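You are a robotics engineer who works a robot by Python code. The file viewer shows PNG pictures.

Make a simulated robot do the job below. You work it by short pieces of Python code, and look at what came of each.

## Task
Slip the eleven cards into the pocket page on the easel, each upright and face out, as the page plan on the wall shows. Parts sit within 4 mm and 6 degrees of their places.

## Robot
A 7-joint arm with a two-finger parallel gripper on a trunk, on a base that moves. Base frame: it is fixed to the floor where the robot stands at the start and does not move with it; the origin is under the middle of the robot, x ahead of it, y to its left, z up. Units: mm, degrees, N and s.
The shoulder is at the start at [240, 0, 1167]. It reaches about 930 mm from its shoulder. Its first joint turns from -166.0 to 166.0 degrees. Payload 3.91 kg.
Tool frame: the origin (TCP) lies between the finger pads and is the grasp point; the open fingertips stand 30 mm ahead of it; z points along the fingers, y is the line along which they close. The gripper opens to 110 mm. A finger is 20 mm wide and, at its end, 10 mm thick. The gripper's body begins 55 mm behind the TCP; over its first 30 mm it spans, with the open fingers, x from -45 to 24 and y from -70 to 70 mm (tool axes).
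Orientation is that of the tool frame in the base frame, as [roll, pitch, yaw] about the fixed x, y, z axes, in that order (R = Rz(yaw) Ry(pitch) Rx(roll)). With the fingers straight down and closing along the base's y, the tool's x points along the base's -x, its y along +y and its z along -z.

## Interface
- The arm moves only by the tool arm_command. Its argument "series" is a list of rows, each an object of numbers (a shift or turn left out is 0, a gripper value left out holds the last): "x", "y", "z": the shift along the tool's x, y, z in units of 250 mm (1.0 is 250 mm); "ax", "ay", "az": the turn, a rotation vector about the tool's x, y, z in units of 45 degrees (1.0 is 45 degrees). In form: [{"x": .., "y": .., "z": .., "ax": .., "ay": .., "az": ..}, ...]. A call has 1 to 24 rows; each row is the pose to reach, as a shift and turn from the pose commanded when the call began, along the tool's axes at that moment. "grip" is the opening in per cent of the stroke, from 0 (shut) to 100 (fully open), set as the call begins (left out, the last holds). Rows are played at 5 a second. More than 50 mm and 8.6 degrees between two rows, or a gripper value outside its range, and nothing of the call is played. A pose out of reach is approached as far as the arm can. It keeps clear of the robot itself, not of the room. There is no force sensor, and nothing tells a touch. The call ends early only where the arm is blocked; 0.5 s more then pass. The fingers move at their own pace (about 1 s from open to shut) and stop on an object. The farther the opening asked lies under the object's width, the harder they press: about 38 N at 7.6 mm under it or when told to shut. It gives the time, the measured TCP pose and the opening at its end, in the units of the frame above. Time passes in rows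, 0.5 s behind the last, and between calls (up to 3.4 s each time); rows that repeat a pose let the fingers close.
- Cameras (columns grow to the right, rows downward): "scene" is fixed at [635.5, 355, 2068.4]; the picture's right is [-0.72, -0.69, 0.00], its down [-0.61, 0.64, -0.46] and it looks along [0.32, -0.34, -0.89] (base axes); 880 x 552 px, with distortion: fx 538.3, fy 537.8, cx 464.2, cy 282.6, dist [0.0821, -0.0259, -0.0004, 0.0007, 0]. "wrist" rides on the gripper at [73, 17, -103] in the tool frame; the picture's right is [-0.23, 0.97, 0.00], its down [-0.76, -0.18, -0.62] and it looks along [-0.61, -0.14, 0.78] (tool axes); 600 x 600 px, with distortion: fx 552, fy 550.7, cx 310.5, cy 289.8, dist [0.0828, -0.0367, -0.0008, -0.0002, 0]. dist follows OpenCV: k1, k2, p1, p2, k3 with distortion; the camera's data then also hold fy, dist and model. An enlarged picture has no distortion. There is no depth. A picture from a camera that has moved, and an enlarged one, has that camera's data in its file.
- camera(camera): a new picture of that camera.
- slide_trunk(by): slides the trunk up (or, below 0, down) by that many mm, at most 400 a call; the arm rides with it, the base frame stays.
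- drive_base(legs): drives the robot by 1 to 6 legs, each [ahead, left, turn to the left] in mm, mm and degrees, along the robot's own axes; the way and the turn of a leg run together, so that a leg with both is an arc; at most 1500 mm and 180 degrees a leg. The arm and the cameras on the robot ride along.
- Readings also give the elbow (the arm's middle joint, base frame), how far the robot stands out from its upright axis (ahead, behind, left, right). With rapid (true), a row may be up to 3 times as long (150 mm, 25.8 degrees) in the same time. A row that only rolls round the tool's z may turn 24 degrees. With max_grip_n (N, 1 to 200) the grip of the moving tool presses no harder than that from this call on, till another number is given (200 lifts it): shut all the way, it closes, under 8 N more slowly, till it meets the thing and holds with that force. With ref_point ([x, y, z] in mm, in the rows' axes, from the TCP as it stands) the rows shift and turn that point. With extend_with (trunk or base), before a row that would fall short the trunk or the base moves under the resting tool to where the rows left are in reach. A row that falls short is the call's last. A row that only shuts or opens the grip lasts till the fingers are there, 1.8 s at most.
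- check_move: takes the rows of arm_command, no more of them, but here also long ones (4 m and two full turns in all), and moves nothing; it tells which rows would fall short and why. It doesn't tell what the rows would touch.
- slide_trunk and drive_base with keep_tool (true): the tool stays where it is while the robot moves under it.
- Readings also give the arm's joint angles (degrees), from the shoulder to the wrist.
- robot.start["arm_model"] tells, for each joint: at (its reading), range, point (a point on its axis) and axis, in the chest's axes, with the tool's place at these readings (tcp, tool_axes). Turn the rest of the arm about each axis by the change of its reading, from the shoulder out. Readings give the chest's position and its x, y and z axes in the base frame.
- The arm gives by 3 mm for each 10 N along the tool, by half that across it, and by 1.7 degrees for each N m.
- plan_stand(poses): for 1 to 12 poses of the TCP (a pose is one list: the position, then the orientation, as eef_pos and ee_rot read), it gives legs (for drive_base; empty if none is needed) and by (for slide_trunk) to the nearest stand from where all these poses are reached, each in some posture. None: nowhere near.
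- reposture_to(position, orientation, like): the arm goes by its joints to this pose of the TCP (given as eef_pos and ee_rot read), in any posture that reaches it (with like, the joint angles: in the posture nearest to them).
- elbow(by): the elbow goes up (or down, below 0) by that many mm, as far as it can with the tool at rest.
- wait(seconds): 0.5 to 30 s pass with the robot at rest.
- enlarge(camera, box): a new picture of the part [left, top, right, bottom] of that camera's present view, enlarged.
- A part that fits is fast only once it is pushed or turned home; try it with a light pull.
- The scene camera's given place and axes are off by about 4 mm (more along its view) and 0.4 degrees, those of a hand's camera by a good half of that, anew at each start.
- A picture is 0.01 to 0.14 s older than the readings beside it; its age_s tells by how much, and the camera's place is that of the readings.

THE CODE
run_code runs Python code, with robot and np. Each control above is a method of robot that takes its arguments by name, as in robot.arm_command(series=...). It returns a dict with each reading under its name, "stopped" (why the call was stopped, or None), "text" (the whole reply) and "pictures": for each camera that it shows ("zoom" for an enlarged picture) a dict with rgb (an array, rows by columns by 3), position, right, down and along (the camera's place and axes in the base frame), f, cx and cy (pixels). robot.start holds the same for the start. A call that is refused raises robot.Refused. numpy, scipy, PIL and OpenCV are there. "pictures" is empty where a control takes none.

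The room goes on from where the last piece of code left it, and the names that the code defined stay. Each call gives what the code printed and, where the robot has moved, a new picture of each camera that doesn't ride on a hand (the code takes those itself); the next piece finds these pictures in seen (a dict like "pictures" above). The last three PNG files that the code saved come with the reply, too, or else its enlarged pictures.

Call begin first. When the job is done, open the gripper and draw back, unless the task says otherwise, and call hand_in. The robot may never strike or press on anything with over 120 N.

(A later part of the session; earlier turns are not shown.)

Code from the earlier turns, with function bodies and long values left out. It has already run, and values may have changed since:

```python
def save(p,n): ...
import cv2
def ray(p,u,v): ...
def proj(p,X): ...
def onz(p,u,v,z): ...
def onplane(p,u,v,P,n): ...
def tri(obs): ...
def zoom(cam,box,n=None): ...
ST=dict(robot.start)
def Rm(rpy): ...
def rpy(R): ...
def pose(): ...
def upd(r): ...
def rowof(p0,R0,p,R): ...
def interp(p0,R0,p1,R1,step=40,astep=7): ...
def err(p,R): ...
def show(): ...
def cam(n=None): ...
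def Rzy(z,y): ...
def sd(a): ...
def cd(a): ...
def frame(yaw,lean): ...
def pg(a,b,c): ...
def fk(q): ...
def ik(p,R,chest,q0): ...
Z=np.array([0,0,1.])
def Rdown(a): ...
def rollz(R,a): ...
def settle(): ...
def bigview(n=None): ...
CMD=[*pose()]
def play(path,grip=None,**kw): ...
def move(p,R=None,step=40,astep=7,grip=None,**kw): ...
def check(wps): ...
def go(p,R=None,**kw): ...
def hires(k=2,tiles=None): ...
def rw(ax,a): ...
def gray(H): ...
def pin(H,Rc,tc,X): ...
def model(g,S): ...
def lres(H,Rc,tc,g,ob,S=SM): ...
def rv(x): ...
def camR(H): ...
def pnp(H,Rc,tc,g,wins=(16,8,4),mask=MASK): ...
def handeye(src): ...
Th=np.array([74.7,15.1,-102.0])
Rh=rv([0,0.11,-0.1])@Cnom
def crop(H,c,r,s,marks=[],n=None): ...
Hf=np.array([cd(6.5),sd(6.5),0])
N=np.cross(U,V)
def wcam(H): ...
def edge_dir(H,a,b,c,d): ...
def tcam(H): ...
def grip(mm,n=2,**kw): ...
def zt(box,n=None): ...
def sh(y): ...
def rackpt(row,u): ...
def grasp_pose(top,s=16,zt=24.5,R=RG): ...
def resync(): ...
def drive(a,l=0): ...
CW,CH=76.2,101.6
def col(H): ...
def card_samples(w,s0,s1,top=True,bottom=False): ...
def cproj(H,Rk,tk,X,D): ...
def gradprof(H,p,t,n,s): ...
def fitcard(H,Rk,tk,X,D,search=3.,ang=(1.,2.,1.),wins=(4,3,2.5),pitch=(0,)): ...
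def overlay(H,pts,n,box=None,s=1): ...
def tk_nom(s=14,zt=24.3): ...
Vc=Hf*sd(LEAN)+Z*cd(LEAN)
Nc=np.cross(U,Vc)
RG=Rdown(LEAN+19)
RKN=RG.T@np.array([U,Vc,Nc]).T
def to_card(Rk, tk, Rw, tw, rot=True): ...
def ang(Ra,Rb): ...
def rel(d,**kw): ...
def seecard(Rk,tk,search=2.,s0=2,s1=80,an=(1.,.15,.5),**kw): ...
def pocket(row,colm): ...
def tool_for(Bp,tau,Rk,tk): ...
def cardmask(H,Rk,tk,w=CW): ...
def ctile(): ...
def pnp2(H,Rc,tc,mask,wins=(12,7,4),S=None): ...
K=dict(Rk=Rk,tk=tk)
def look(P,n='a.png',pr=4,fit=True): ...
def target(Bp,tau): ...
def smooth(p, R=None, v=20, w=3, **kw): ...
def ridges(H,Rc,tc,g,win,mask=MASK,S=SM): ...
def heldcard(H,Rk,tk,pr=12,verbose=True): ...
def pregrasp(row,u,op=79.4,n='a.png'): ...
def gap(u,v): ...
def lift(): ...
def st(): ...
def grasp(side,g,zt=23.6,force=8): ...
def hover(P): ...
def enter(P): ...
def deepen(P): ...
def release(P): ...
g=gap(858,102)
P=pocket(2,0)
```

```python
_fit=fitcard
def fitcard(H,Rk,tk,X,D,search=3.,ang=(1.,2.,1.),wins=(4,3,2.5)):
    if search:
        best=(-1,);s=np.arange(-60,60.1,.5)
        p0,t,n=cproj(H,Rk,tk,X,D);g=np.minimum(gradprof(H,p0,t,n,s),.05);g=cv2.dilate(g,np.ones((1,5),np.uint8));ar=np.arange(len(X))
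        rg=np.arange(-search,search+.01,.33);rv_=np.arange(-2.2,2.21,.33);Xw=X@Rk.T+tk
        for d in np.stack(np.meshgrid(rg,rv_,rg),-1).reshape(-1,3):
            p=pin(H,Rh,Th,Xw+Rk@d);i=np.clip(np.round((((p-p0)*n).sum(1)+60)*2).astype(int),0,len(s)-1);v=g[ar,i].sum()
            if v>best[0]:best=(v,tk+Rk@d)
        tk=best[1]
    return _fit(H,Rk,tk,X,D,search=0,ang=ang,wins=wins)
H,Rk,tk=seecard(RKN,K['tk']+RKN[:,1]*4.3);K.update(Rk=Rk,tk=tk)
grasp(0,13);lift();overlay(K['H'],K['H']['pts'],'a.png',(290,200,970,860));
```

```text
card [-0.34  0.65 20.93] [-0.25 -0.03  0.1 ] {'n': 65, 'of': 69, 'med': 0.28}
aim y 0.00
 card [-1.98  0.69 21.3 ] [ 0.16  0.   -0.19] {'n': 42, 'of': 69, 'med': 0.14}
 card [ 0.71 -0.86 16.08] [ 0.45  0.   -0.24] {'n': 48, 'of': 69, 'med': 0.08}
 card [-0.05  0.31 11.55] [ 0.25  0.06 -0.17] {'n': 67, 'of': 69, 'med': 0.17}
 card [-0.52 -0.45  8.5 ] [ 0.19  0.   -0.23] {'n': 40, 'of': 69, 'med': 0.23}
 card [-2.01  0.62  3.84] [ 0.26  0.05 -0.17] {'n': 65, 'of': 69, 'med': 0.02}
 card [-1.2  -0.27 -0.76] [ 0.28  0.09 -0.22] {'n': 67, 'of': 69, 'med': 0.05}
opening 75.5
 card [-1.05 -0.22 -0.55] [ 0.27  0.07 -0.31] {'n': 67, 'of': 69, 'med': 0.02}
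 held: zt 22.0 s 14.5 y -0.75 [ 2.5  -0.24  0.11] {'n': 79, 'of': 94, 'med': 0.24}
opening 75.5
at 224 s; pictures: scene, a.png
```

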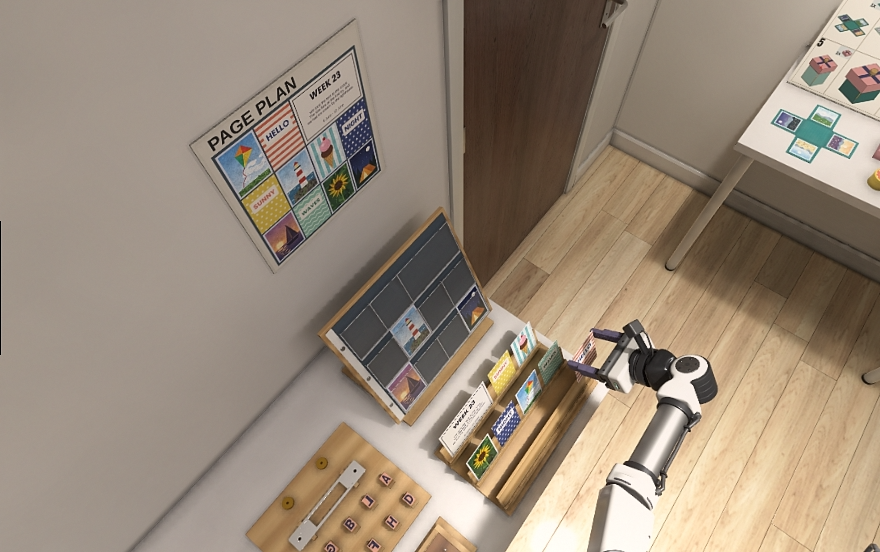

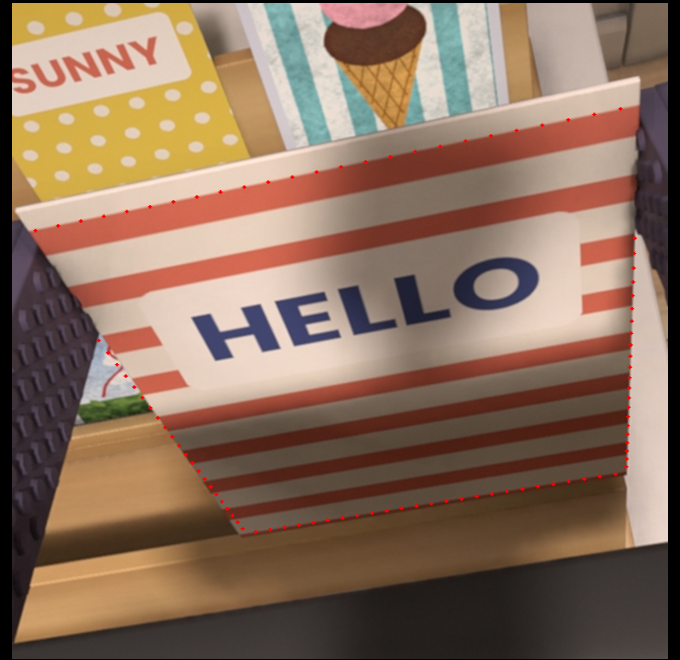

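```python
K['Rk'],K['tk'],inf=heldcard(K['H'],RKN,tk_nom(17.6,23.5)+[0,-.3,0],2);overlay(K['H'],K['H']['pts'],'b.png',(290,200,970,860))
assert inf['n']>70
def hover(P,pr=4.8):
    p,R=tool_for(P+[0,13,17],12,K['Rk'],K['tk'])
    via=p+N*45;t=check([(via,R),(p,R),tool_for(P+[0,4,-3],12,K['Rk'],K['tk']),tool_for(P+[0,-20,-4],9.5,K['Rk'],K['tk'])]);assert 'every row' in t,t
    smooth(via,R,v=25,w=4);smooth(p,R,v=12);settle();show();K['ins']=0;look(P,None,pr=pr)
    smooth(*target(P+[0,8,2],12),v=4,w=1.5);settle();look(P,None,pr=2)
    smooth(*target(P+[0,4,-2.6],12),v=3,w=1.5);settle();look(P,'a.png',pr=2)
smooth(np.array([760,-40,1110.]),v=20);drive(80);show()
H=ctile();K['Rk'],K['tk'],inf=heldcard(H,K['Rk'],K['tk'],4.8);overlay(H,H['pts'],'a.png',(290,200,970,860));
```

```text
held: zt 23.2 s 17.8 y -0.32 [ 0.86  0.07 -0.29] {'n': 84, 'of': 94, 'med': 0.22}
{'clock': 227.8, 'eef_pos': [842.5, -39.8, 1111.0], 'ee_rot': [179.7, -50.7, 6.9], 'opening': 75.5, 'joint angles': [-55.0, 102.9, 85.2, 123.4, -53.2, -76.3, 96.9], 'elbow': [522.9, 267.3, 1252.9], 'trunk travel left (down, up)': [-685.0, -2.0], 'robot x, y, heading': [55.1, -2.3, -0.1]}
 held: zt 23.7 s 17.4 y -0.20 [ 0.3   0.13 -0.34] {'n': 86, 'of': 94, 'med': 0.2}
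at 228 s; pictures: scene, b.png, a.png
```

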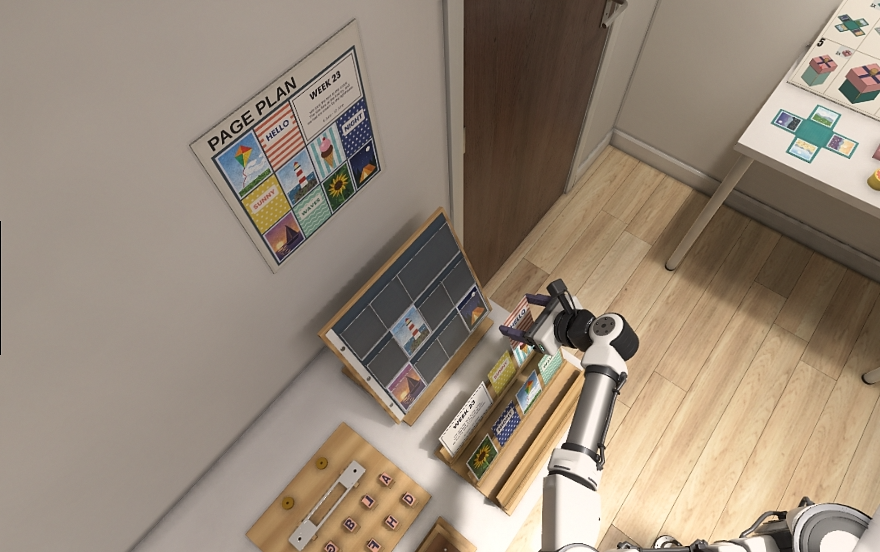

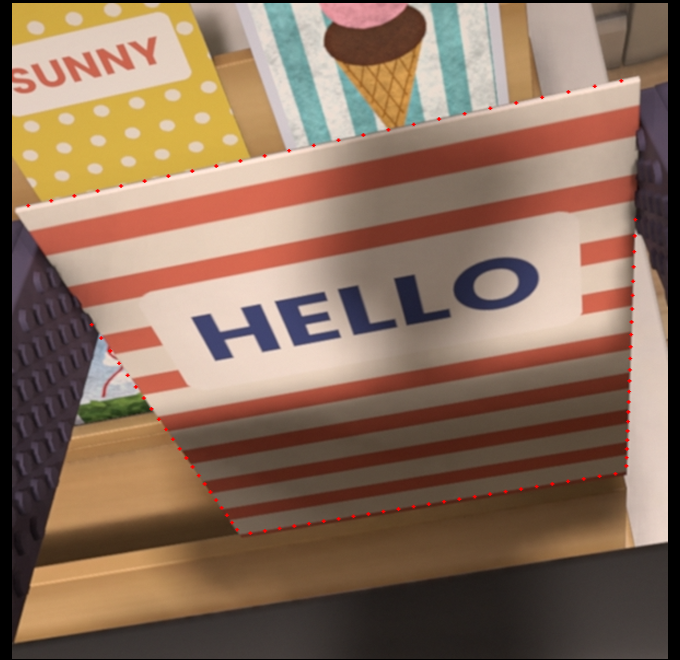

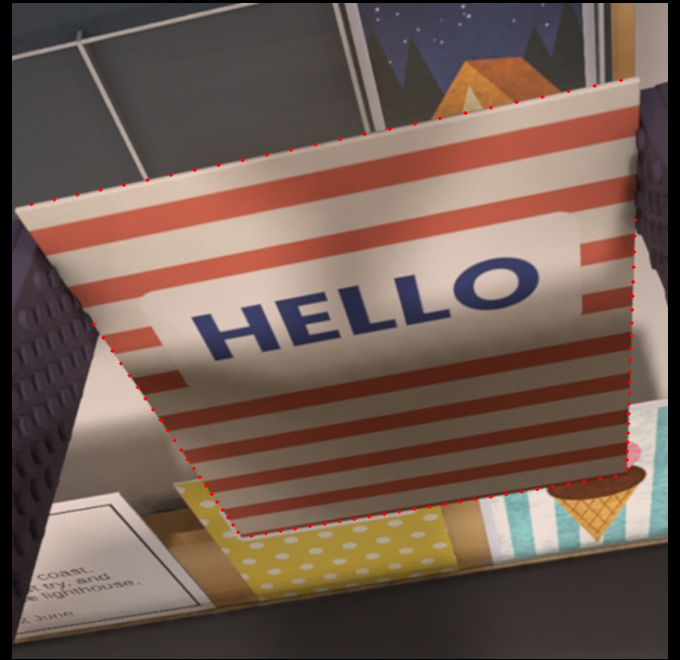

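```python
P=pocket(0,1);hover(P)
```

```text
{'clock': 234.4, 'eef_pos': [1062.2, 116.0, 1247.6], 'ee_rot': [179.5, -57.4, 6.9], 'opening': 75.5, 'joint angles': [-44.9, 103.9, 79.8, 68.4, -66.7, -56.1, 141.2], 'elbow': [564.3, 216.1, 1261.5], 'trunk travel left (down, up)': [-685.0, -2.0], 'robot x, y, heading': [55.1, -2.3, -0.1]}
 held: zt 22.5 s 18.2 y -0.52 [ 1.05  0.01 -0.06] {'n': 81, 'of': 94, 'med': 0.24}
 page: inl [13, 10, 0] of 23 med 0.03 d [0.36 0.1  0.59] [-0.01  0.01 -0.02]
 foot L [-38.49  13.61  18.08] C [-0.39 13.68 18.3 ] R [37.71 13.76 18.52] rot [12.59 -0.32  0.15] finger c 29.0
 held: zt 23.6 s 17.3 y -0.20 [ 0.19  0.18 -0.25] {'n': 92, 'of': 94, 'med': 0.26}
 page: inl [8, 23, 0] of 31 med 0.07 d [ 0.31 -0.11  1.07] [-0.02  0.01  0.01]
 foot L [-38.36   7.71   2.51] C [-0.26  7.78  2.3 ] R [37.84  7.86  2.08] rot [11.74  0.33  0.08] finger c 13.2
 held: zt 23.6 s 17.3 y -0.19 [ 0.17  0.18 -0.26] {'n': 92, 'of': 94, 'med': 0.26}
 page: inl [6, 23, 0] of 29 med 0.10 d [ 0.15 -0.64  0.42] [-0.01  0.01  0.02]
 foot L [-37.69   3.83  -2.49] C [ 0.41  3.72 -2.44] R [38.51  3.61 -2.4 ] rot [11.77 -0.09 -0.16] finger c 8.3
at 238 s; pictures: scene, a.png
```

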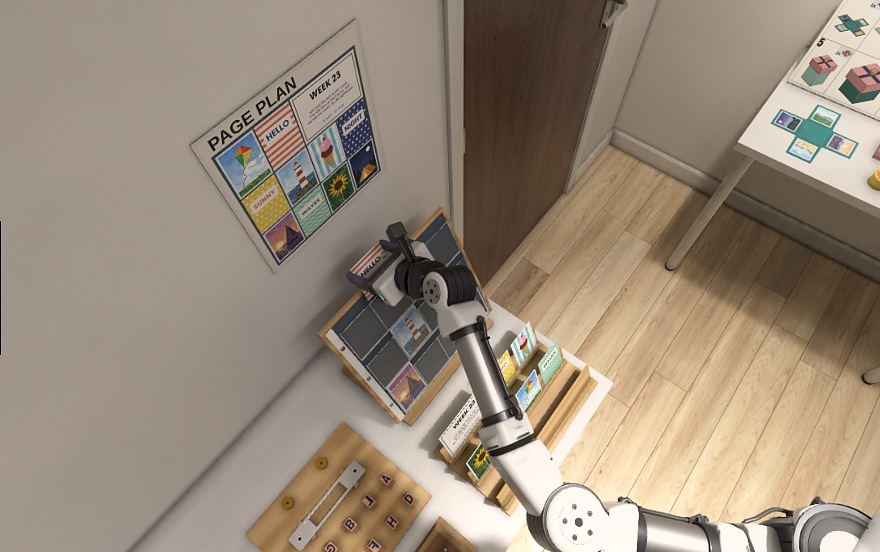

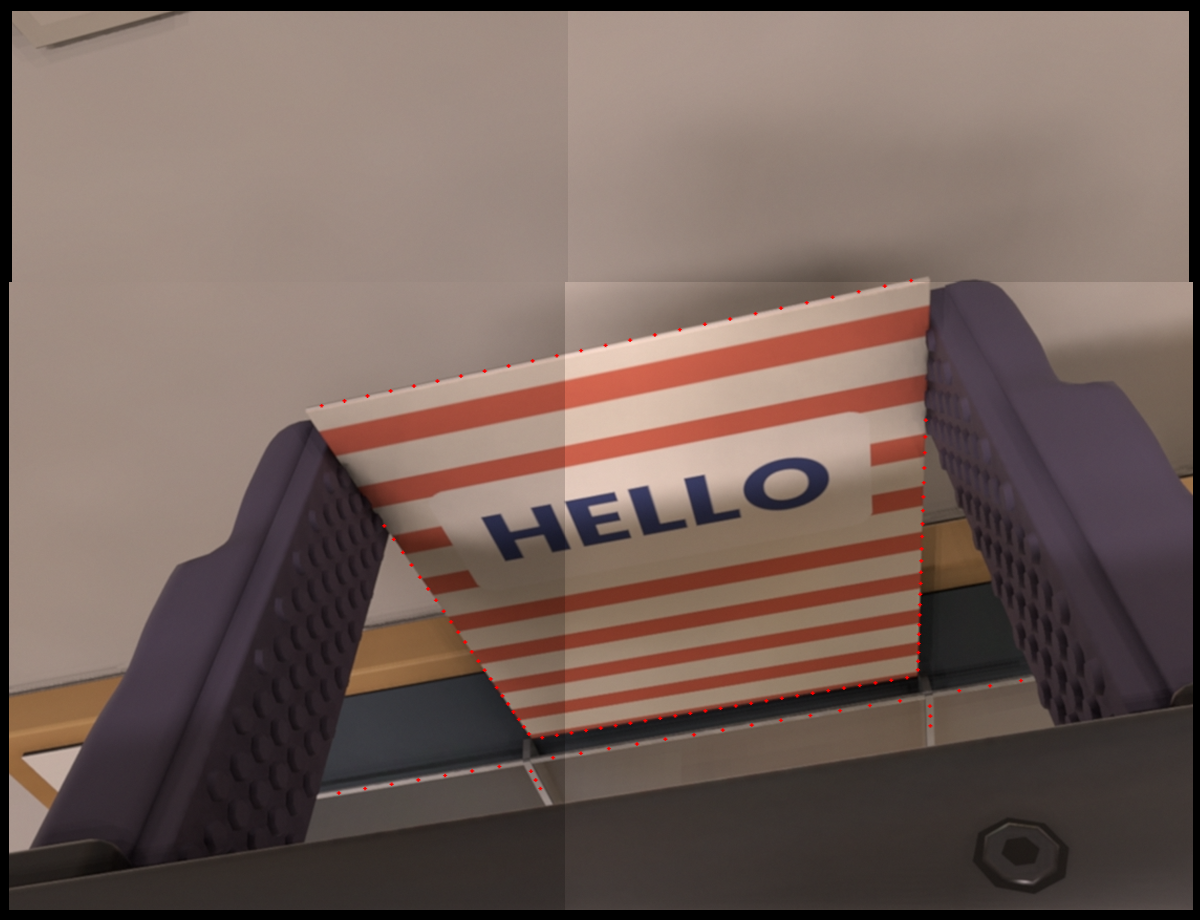

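```python
enter(P);deepen(P);release(P)
pregrasp(1,-88.5)
```

```text
held: zt 23.9 s 17.0 y -0.23 [-0.33  0.22 -0.21] {'n': 67, 'of': 69, 'med': 0.24}
 page: inl [10, 8, 0] of 18 med 0.04 d [ 0.14  0.19 -0.37] [0.02 0.01 0.01]
 foot L [-37.55  -2.93  -1.69] C [ 0.55 -3.06 -1.67] R [38.65 -3.19 -1.65] rot [11.36 -0.05 -0.19] finger c 8.9
 held: zt 23.9 s 17.0 y -0.18 [-0.4   0.25 -0.23] {'n': 69, 'of': 69, 'med': 0.23}
 page: inl [13, 8, 0] of 21 med 0.02 d [ 0.49 -0.99  0.28] [-0.01  0.01  0.08]
 foot L [-38.48 -10.58  -3.63] C [ -0.38 -10.62  -3.57] R [ 37.71 -10.66  -3.51] rot [11.13 -0.1  -0.05] finger c 6.6
 held: zt 23.8 s 17.1 y -0.19 [-0.47  0.2  -0.24] {'n': 66, 'of': 69, 'med': 0.23}
 page: inl [17, 6, 0] of 23 med 0.07 d [-0.31  0.62 -0.47] [-0.02  0.08  0.14]
 foot L [-38.4  -18.53  -4.36] C [ -0.3  -18.32  -4.55] R [ 37.8  -18.11  -4.73] rot [9.97 0.31 0.29] finger c 3.9
{'clock': 255.3, 'eef_pos': [719.3, 172.5, 928.4], 'ee_rot': [179.9, -51.2, 6.7], 'opening': 81.5, 'joint angles': [-100.4, 80.0, 107.7, 136.8, -26.8, -53.4, 118.1], 'elbow': [265.9, 350.7, 1095.9], 'trunk travel left (down, up)': [-685.0, -2.0], 'robot x, y, heading': [55.1, -2.3, -0.1]}
 card [ 0.6   0.3  22.41] [-0.26  0.02 -0.04] {'n': 63, 'of': 69, 'med': 0.24}
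at 255 s; pictures: scene, b.png, c.png, a.png
```

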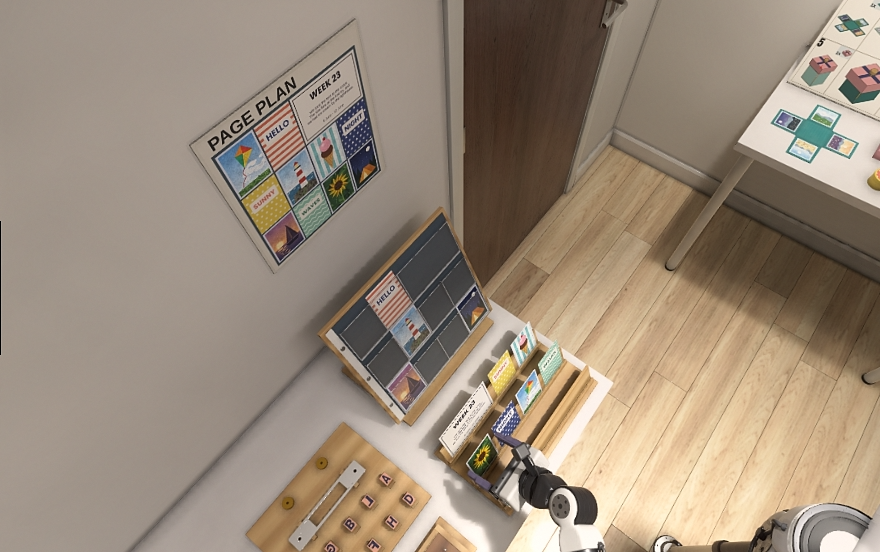

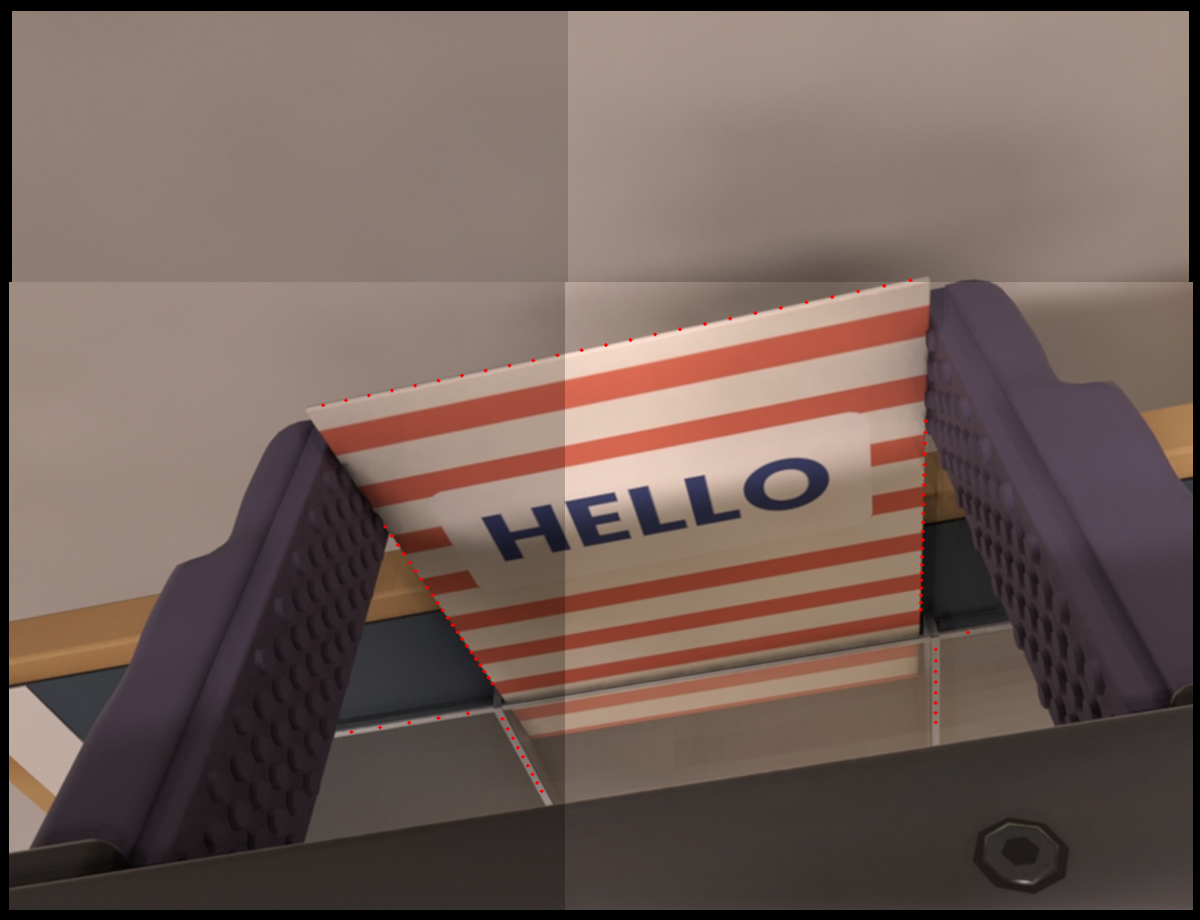

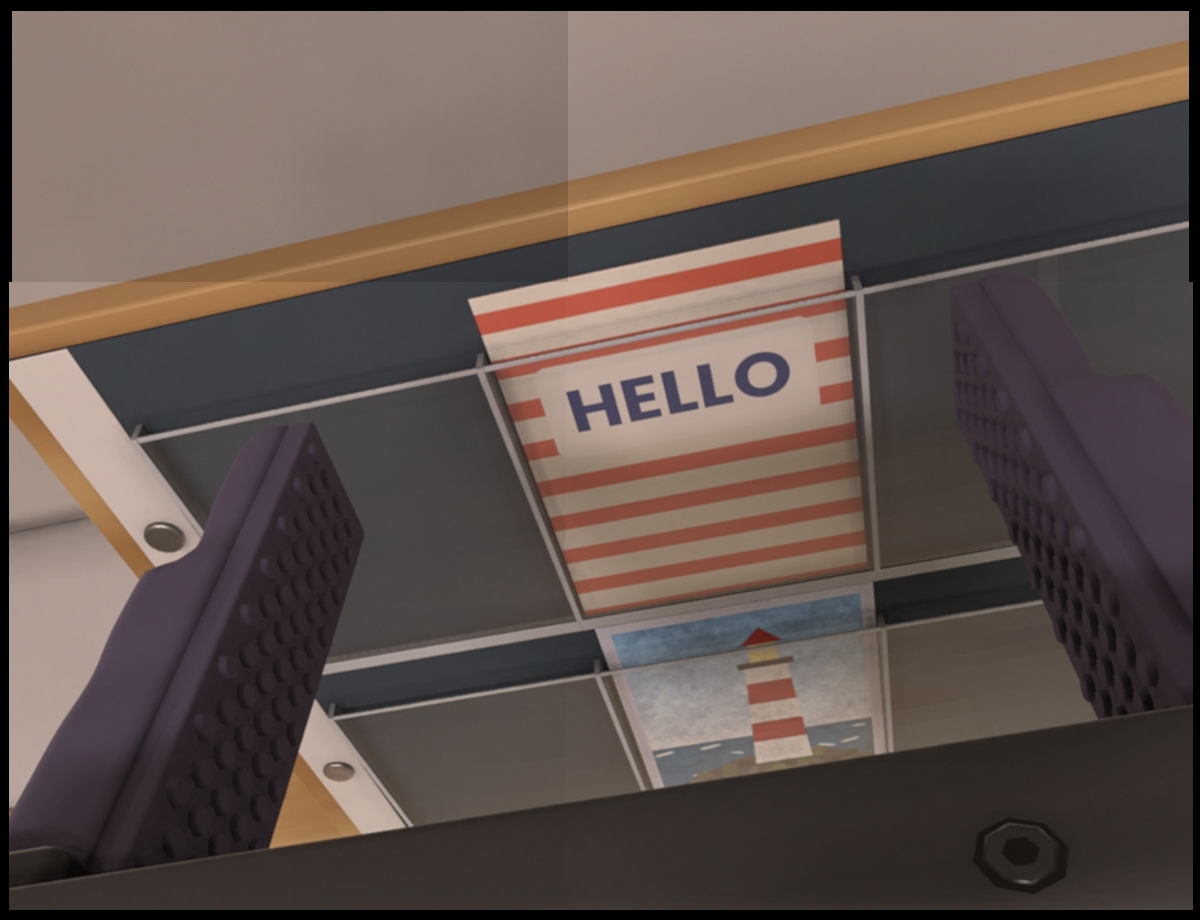

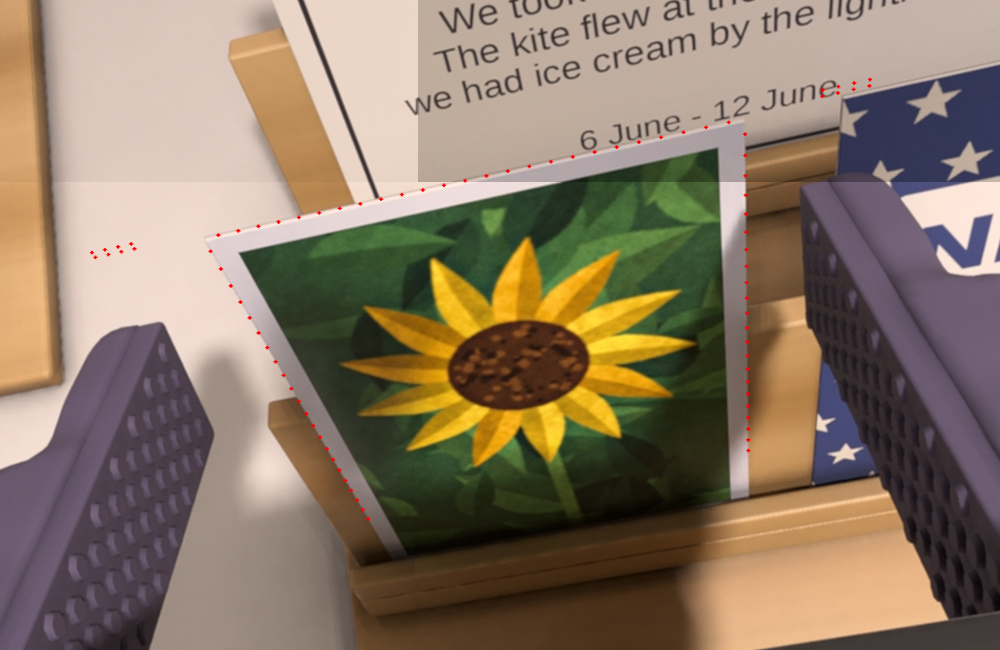

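```python
for i in range(3):
    settle();print(ST['opening'],ST['clock'])
H=hires();overlay(H,[],'a.png',(150,100,1150,750));print(ST['text'])
```

```text
81.5 255.8
84.6 256.3
81.5 256.9
clock: 256.9
eef_pos: [719.3, 172.5, 928.9]
ee_rot: [179.9, -51.2, 6.7]
opening: 81.5
joint angles: [-100.4, 80.1, 107.6, 136.8, -26.9, -53.4, 118.1]
elbow: [262.0, 352.5, 1096.7]
trunk travel left (down, up): [-685.0, -2.0]
robot x, y, heading: [55.1, -2.3, -0.1]
stands out: [703.0, 340.0, 427.0, 340.0]
chest position: [192.1, -1.1, 1169.4]
chest axes: [[1.0, -0.0019, 0.0], [0.0019, 1.0, 0.0], [0.0, 0.0, 1.0]]
at 257 s; pictures: scene, a.png
```

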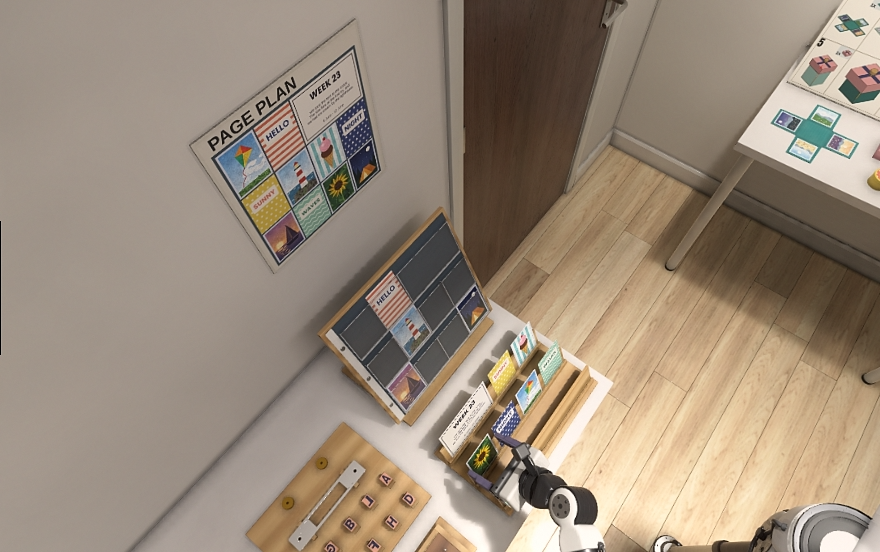

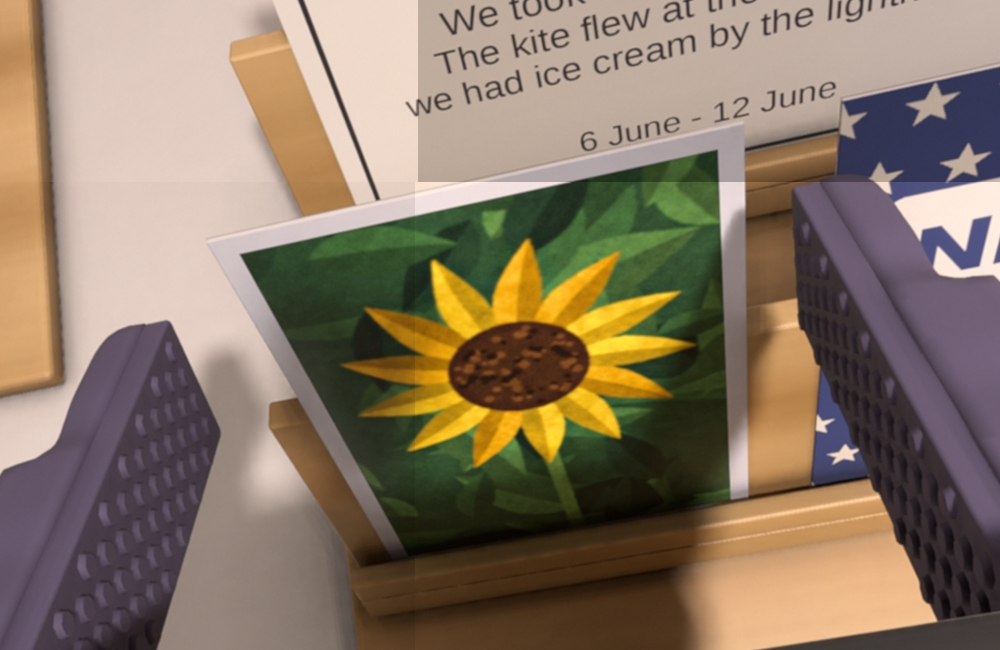

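```python
def setopen(op):
    grip(op+8,4,max_grip_n=200);grip(op,5,max_grip_n=200)
    o=[]
    for i in range(4): settle();o.append(ST['opening'])
    print('opening',o);assert np.ptp(o)<.3 and abs(o[-1]-op)<.8
setopen(79.4)
def pregrasp(row,u,op=79.4,n='a.png'):
    top=rackpt(row,u);p=grasp_pose(top,14,24.3,RG)-RG[:,2]*23
    hi=p+Z*90+Hf*10
    t=check([(hi,RG),(p,RG)]);assert 'every row' in t,t
    grip(84,1,max_grip_n=200)
    smooth(hi,RG,v=45,w=7);smooth(p,RG,v=25);setopen(op);show()
    H=hires();X,D=card_samples(CW,2,80);X[:25,2]=-.7
    Rk,tk,inf=fitcard(H,RKN,tk_nom()+[0,0,22.5],X,D,search=4.3,ang=(.7,.15,.5));K.update(Rk=Rk,tk=tk,ins=0,H=H)
    print(' card',tk-tk_nom(),ang(RKN,Rk),inf)
    T=np.array([[sg*(CW/2+g),b,0] for sg in(-1,1) for g in(10,12,14,16) for b in(1.5,2.5)])@Rk.T+tk
    overlay(H,np.r_[cproj(H,Rk,tk,X,D)[0],pin(H,Rh,Th,T)],n,(150,100,1150,750))
g=gap(843,97)
```

```text
opening [79.4, 79.4, 79.4, 79.4]
gap 12.768536904817367 [50.87  0.54 -0.  ]
at 262 s; pictures: scene
```

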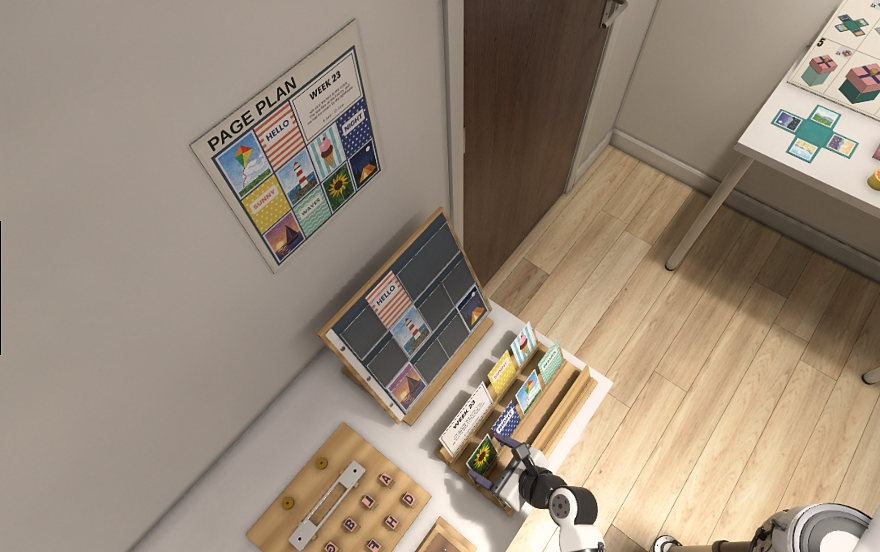

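```python
def steady():
    o=[]
    for i in range(4): settle();o.append(ST['opening'])
    print('hold',o);assert np.ptp(o)<.3 and 74.5<o[-1]<76.2
def lift():
    steady()
    p0=CMD[0].copy();smooth(p0+Vc*22+Nc*1.2,v=7);smooth(p0+Vc*70+Nc*8+Z*75,v=22);settle()
    K['ins']=0;H=ctile();K['Rk'],K['tk'],inf=heldcard(H,K['Rk'],K['tk'],4.8);K['H']=H;print('opening',ST['opening'])
    assert inf['n']>55
grasp(1,g);lift();P=pocket(2,2);hover(P)
```

```text
aim y 0.37
 card [-0.47  0.66 21.22] [-0.11  0.04  0.02] {'n': 67, 'of': 69, 'med': 0.15}
 card [-0.14  0.97 15.4 ] [ 0.08  0.19 -0.06] {'n': 66, 'of': 69, 'med': 0.23}
 card [-0.39  0.4  11.99] [ 0.02  0.2  -0.03] {'n': 66, 'of': 69, 'med': 0.22}
 card [ 0.12 -0.4   9.39] [-0.01  0.17 -0.03] {'n': 67, 'of': 69, 'med': 0.25}
 card [-0.78  1.1  19.03] [ 0.15  0.16 -0.07] {'n': 66, 'of': 69, 'med': 0.17}
 card [ 0.44  0.88 16.27] [ 0.16  0.22 -0.1 ] {'n': 66, 'of': 69, 'med': 0.17}
 card [ 0.02 -0.56 11.08] [-0.13  0.16 -0.  ] {'n': 65, 'of': 69, 'med': 0.16}
 card [0.55 1.26 7.51] [ 0.    0.1  -0.04] {'n': 65, 'of': 69, 'med': 0.22}
 card [ 0.09 -0.69 21.15] [ 0.11  0.1  -0.04] {'n': 65, 'of': 69, 'med': 0.23}
 card [-1.19  0.98 15.37] [-0.21  0.11  0.04] {'n': 67, 'of': 69, 'med': 0.22}
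 card [ 0.04 -0.04 11.59] [ 0.11  0.28 -0.09] {'n': 67, 'of': 69, 'med': 0.24}
 card [0.47 1.01 9.3 ] [-0.11  0.17  0.01] {'n': 67, 'of': 69, 'med': 0.2}
 card [0.1  0.17 4.01] [-0.02  0.14  0.  ] {'n': 66, 'of': 69, 'med': 0.23}
 card [-0.33 -0.44 -0.69] [-0.01  0.28 -0.07] {'n': 64, 'of': 69, 'med': 0.24}
opening 75.4
 card [-0.3  -0.23 -0.74] [-0.01  0.13 -0.05] {'n': 68, 'of': 69, 'med': 0.22}
hold [75.4, 75.4, 75.4, 75.4]
 held: zt 22.4 s 14.6 y -0.75 [ 1.71 -0.26  0.48] {'n': 69, 'of': 94, 'med': 0.22}
opening 75.4
{'clock': 294.9, 'eef_pos': [981.9, 24.7, 1054.5], 'ee_rot': [-179.4, -56.2, 6.0], 'opening': 75.4, 'joint angles': [-50.2, 90.6, 90.6, 99.0, -39.3, -61.7, 110.6], 'elbow': [547.6, 252.4, 1170.9], 'trunk travel left (down, up)': [-685.0, -2.0], 'robot x, y, heading': [55.1, -2.3, -0.1]}
 held: zt 23.3 s 13.9 y -0.27 [ 0.22  0.13 -0.02] {'n': 88, 'of': 94, 'med': 0.05}
 page: inl [25, 39, 4] of 68 med 0.15 d [-0.44  0.55 -0.78] [-0.19  0.07  0.01]
 foot L [-38.18  12.94  21.04] C [-0.08 12.75 20.78] R [38.01 12.56 20.51] rot [10.38  0.37 -0.32] finger c 29.7
 held: zt 23.3 s 13.9 y -0.31 [0.14 0.07 0.04] {'n': 91, 'of': 94, 'med': 0.03}
 page: inl [10, 50, 6] of 66 med 0.16 d [ 0.01 -0.61  0.42] [-0.06  0.01  0.14]
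 foot L [-38.47   8.76   0.19] C [-0.37  8.65  0.28] R [37.73  8.54  0.37] rot [12.11 -0.15 -0.15] finger c 12.1
 held: zt 23.2 s 14.0 y -0.32 [0.17 0.07 0.05] {'n': 90, 'of': 94, 'med': 0.09}
 page: inl [10, 47, 5] of 62 med 0.15 d [0.76 0.4  1.61] [-0.1  -0.01  0.09]
 foot L [-38.51   2.6   -2.77] C [-0.41  2.5  -2.69] R [37.69  2.39 -2.62] rot [12.16 -0.13 -0.14] finger c 9.2
at 299 s; pictures: scene, a.png
```

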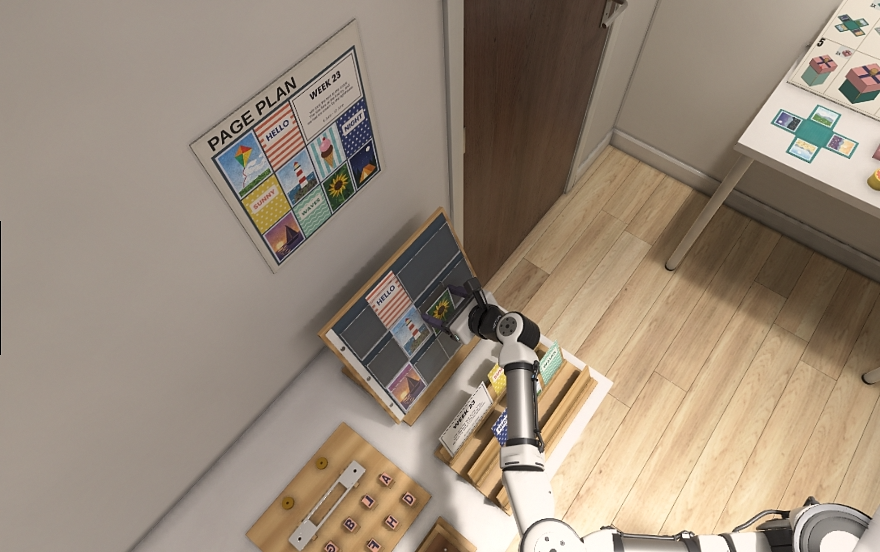

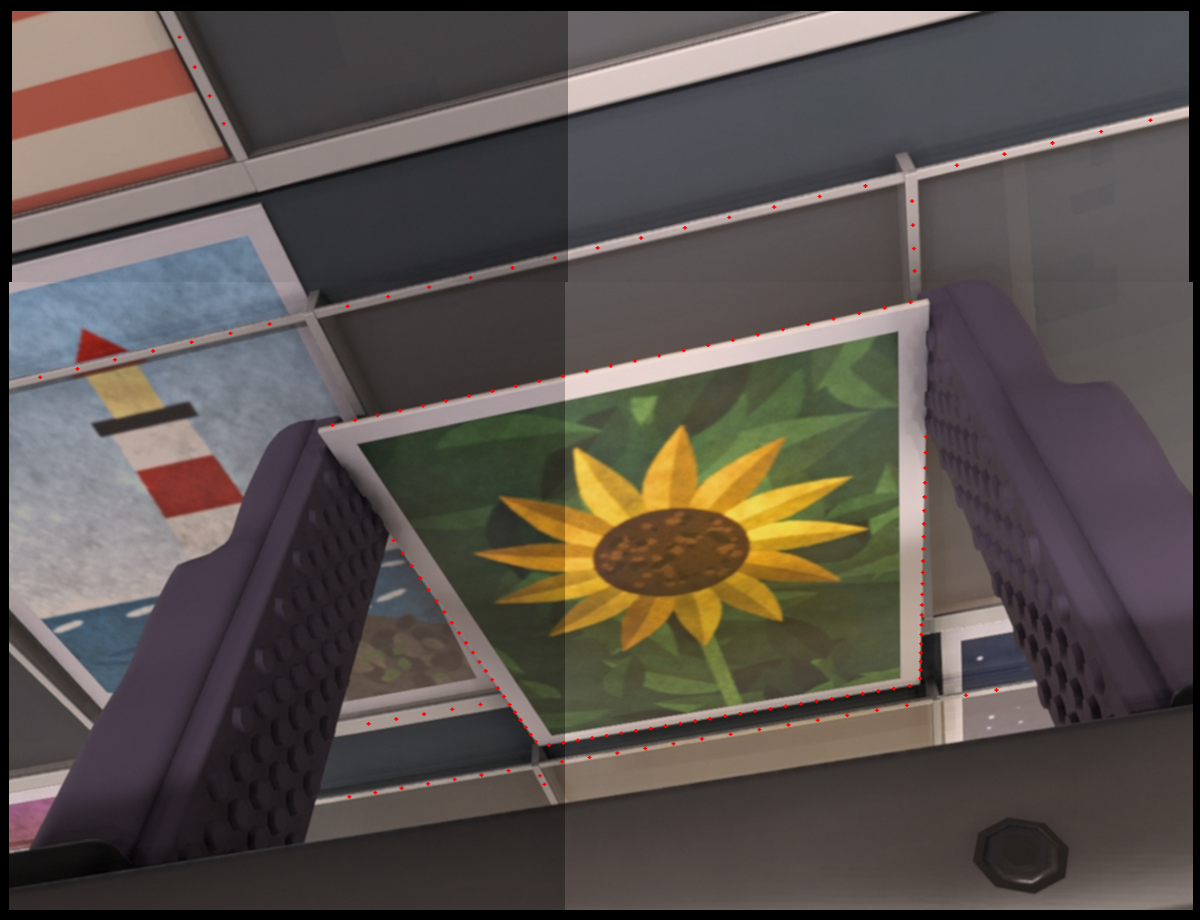

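```python
def grasp(side,g,zt=23.6,force=8):
    op=ST['opening'];y=side*(op/2+5.15-(CW/2+g/2));Rk,tk=K['Rk'],K['tk'];T0=tk_nom(14,zt)
    def step(z,Rk,tk,gain=.45,rot=False):
        w=T0+[0,tk[1]+(y-tk[1])*gain,z];p,R=to_card(Rk,tk,RKN,w,rot=rot);smooth(p,R,v=4);settle()
        H,Rk,tk=seecard(RKN,w,search=3,s0=28);K.update(Rk=Rk,tk=tk,H=H);return Rk,tk
    print('aim y %.2f'%y)
    for i in range(4):
        Rk,tk=step(21,Rk,tk,1 if i==0 else .4,rot=(i==0));ys=[]
        for z in(16.5,13,9.5):Rk,tk=step(z,Rk,tk);ys.append(tk[1]-y)
        if abs(ys[-1])<.9 and abs(np.mean(ys[-2:]))<.7 or side==0:break
    else: raise RuntimeError('no lock')
    Rk,tk=step(4.5,Rk,tk,.4)
    assert abs((tk-T0)@RKN[:,2])<5.9 and abs(ang(RKN,Rk)).max()<1.2
    Rk,tk=step(0,Rk,tk,.4)
    d=tk-T0;dn=d@RKN[:,2]
    assert abs(dn)<1.6 and abs(d[1])<2.2 and abs(ang(RKN,Rk)).max()<1.5,(dn,d)
    if abs(dn)>.9 or abs(d[1])>1.1: rel(RKN[:,2]*dn*.8+[0,d[1]*.8,0])
    grip(71,8,max_grip_n=force);settle();print('opening',ST['opening']);assert 74.3<ST['opening']<76.6
    H,Rk,tk=seecard(RKN,T0,s0=28);K.update(Rk=Rk,tk=tk,H=H)
enter(P);deepen(P);release(P)
pregrasp(1,0.3)
```

```text
held: zt 23.3 s 13.9 y -0.33 [-0.    0.06  0.06] {'n': 67, 'of': 69, 'med': 0.04}
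 page: inl [13, 38, 5] of 56 med 0.15 d [ 0.66 -1.01  1.08] [-0.09  0.13  0.02]
 foot L [-37.46  -1.72  -2.61] C [ 0.64 -1.49 -2.73] R [38.74 -1.26 -2.85] rot [11.57  0.21  0.33] finger c 8.4
 held: zt 23.3 s 13.9 y -0.33 [0.03 0.05 0.07] {'n': 66, 'of': 69, 'med': 0.24}
 page: inl [18, 29, 4] of 51 med 0.12 d [ 0.76  1.02 -0.1 ] [-0.09  0.15  0.07]
 foot L [-37.47 -11.41  -3.11] C [  0.63 -11.53  -3.02] R [ 38.73 -11.64  -2.92] rot [11.26 -0.16 -0.16] finger c 7.5
 held: zt 23.3 s 13.8 y -0.32 [0.22 0.09 0.08] {'n': 64, 'of': 69, 'med': 0.2}
 page: inl [22, 23, 3] of 48 med 0.10 d [ 0.65 -0.78 -0.17] [0.01 0.16 0.13]
 foot L [-39.09 -18.23  -3.63] C [ -0.99 -18.26  -3.53] R [ 37.11 -18.28  -3.43] rot [10.12 -0.15 -0.03] finger c 5.1
opening [79.5, 79.5, 79.5, 79.5]
{'clock': 316.8, 'eef_pos': [729.0, 84.9, 929.9], 'ee_rot': [179.8, -51.2, 6.5], 'opening': 79.5, 'joint angles': [-85.6, 82.8, 109.2, 141.0, -20.4, -66.1, 101.7], 'elbow': [354.8, 350.4, 1109.8], 'trunk travel left (down, up)': [-685.0, -2.0], 'robot x, y, heading': [55.1, -2.3, -0.1]}
 card [-1.67  2.15 24.43] [-0.29  0.02 -0.05] {'n': 65, 'of': 69, 'med': 0.06}
at 317 s; pictures: scene, b.png, c.png, a.png
```

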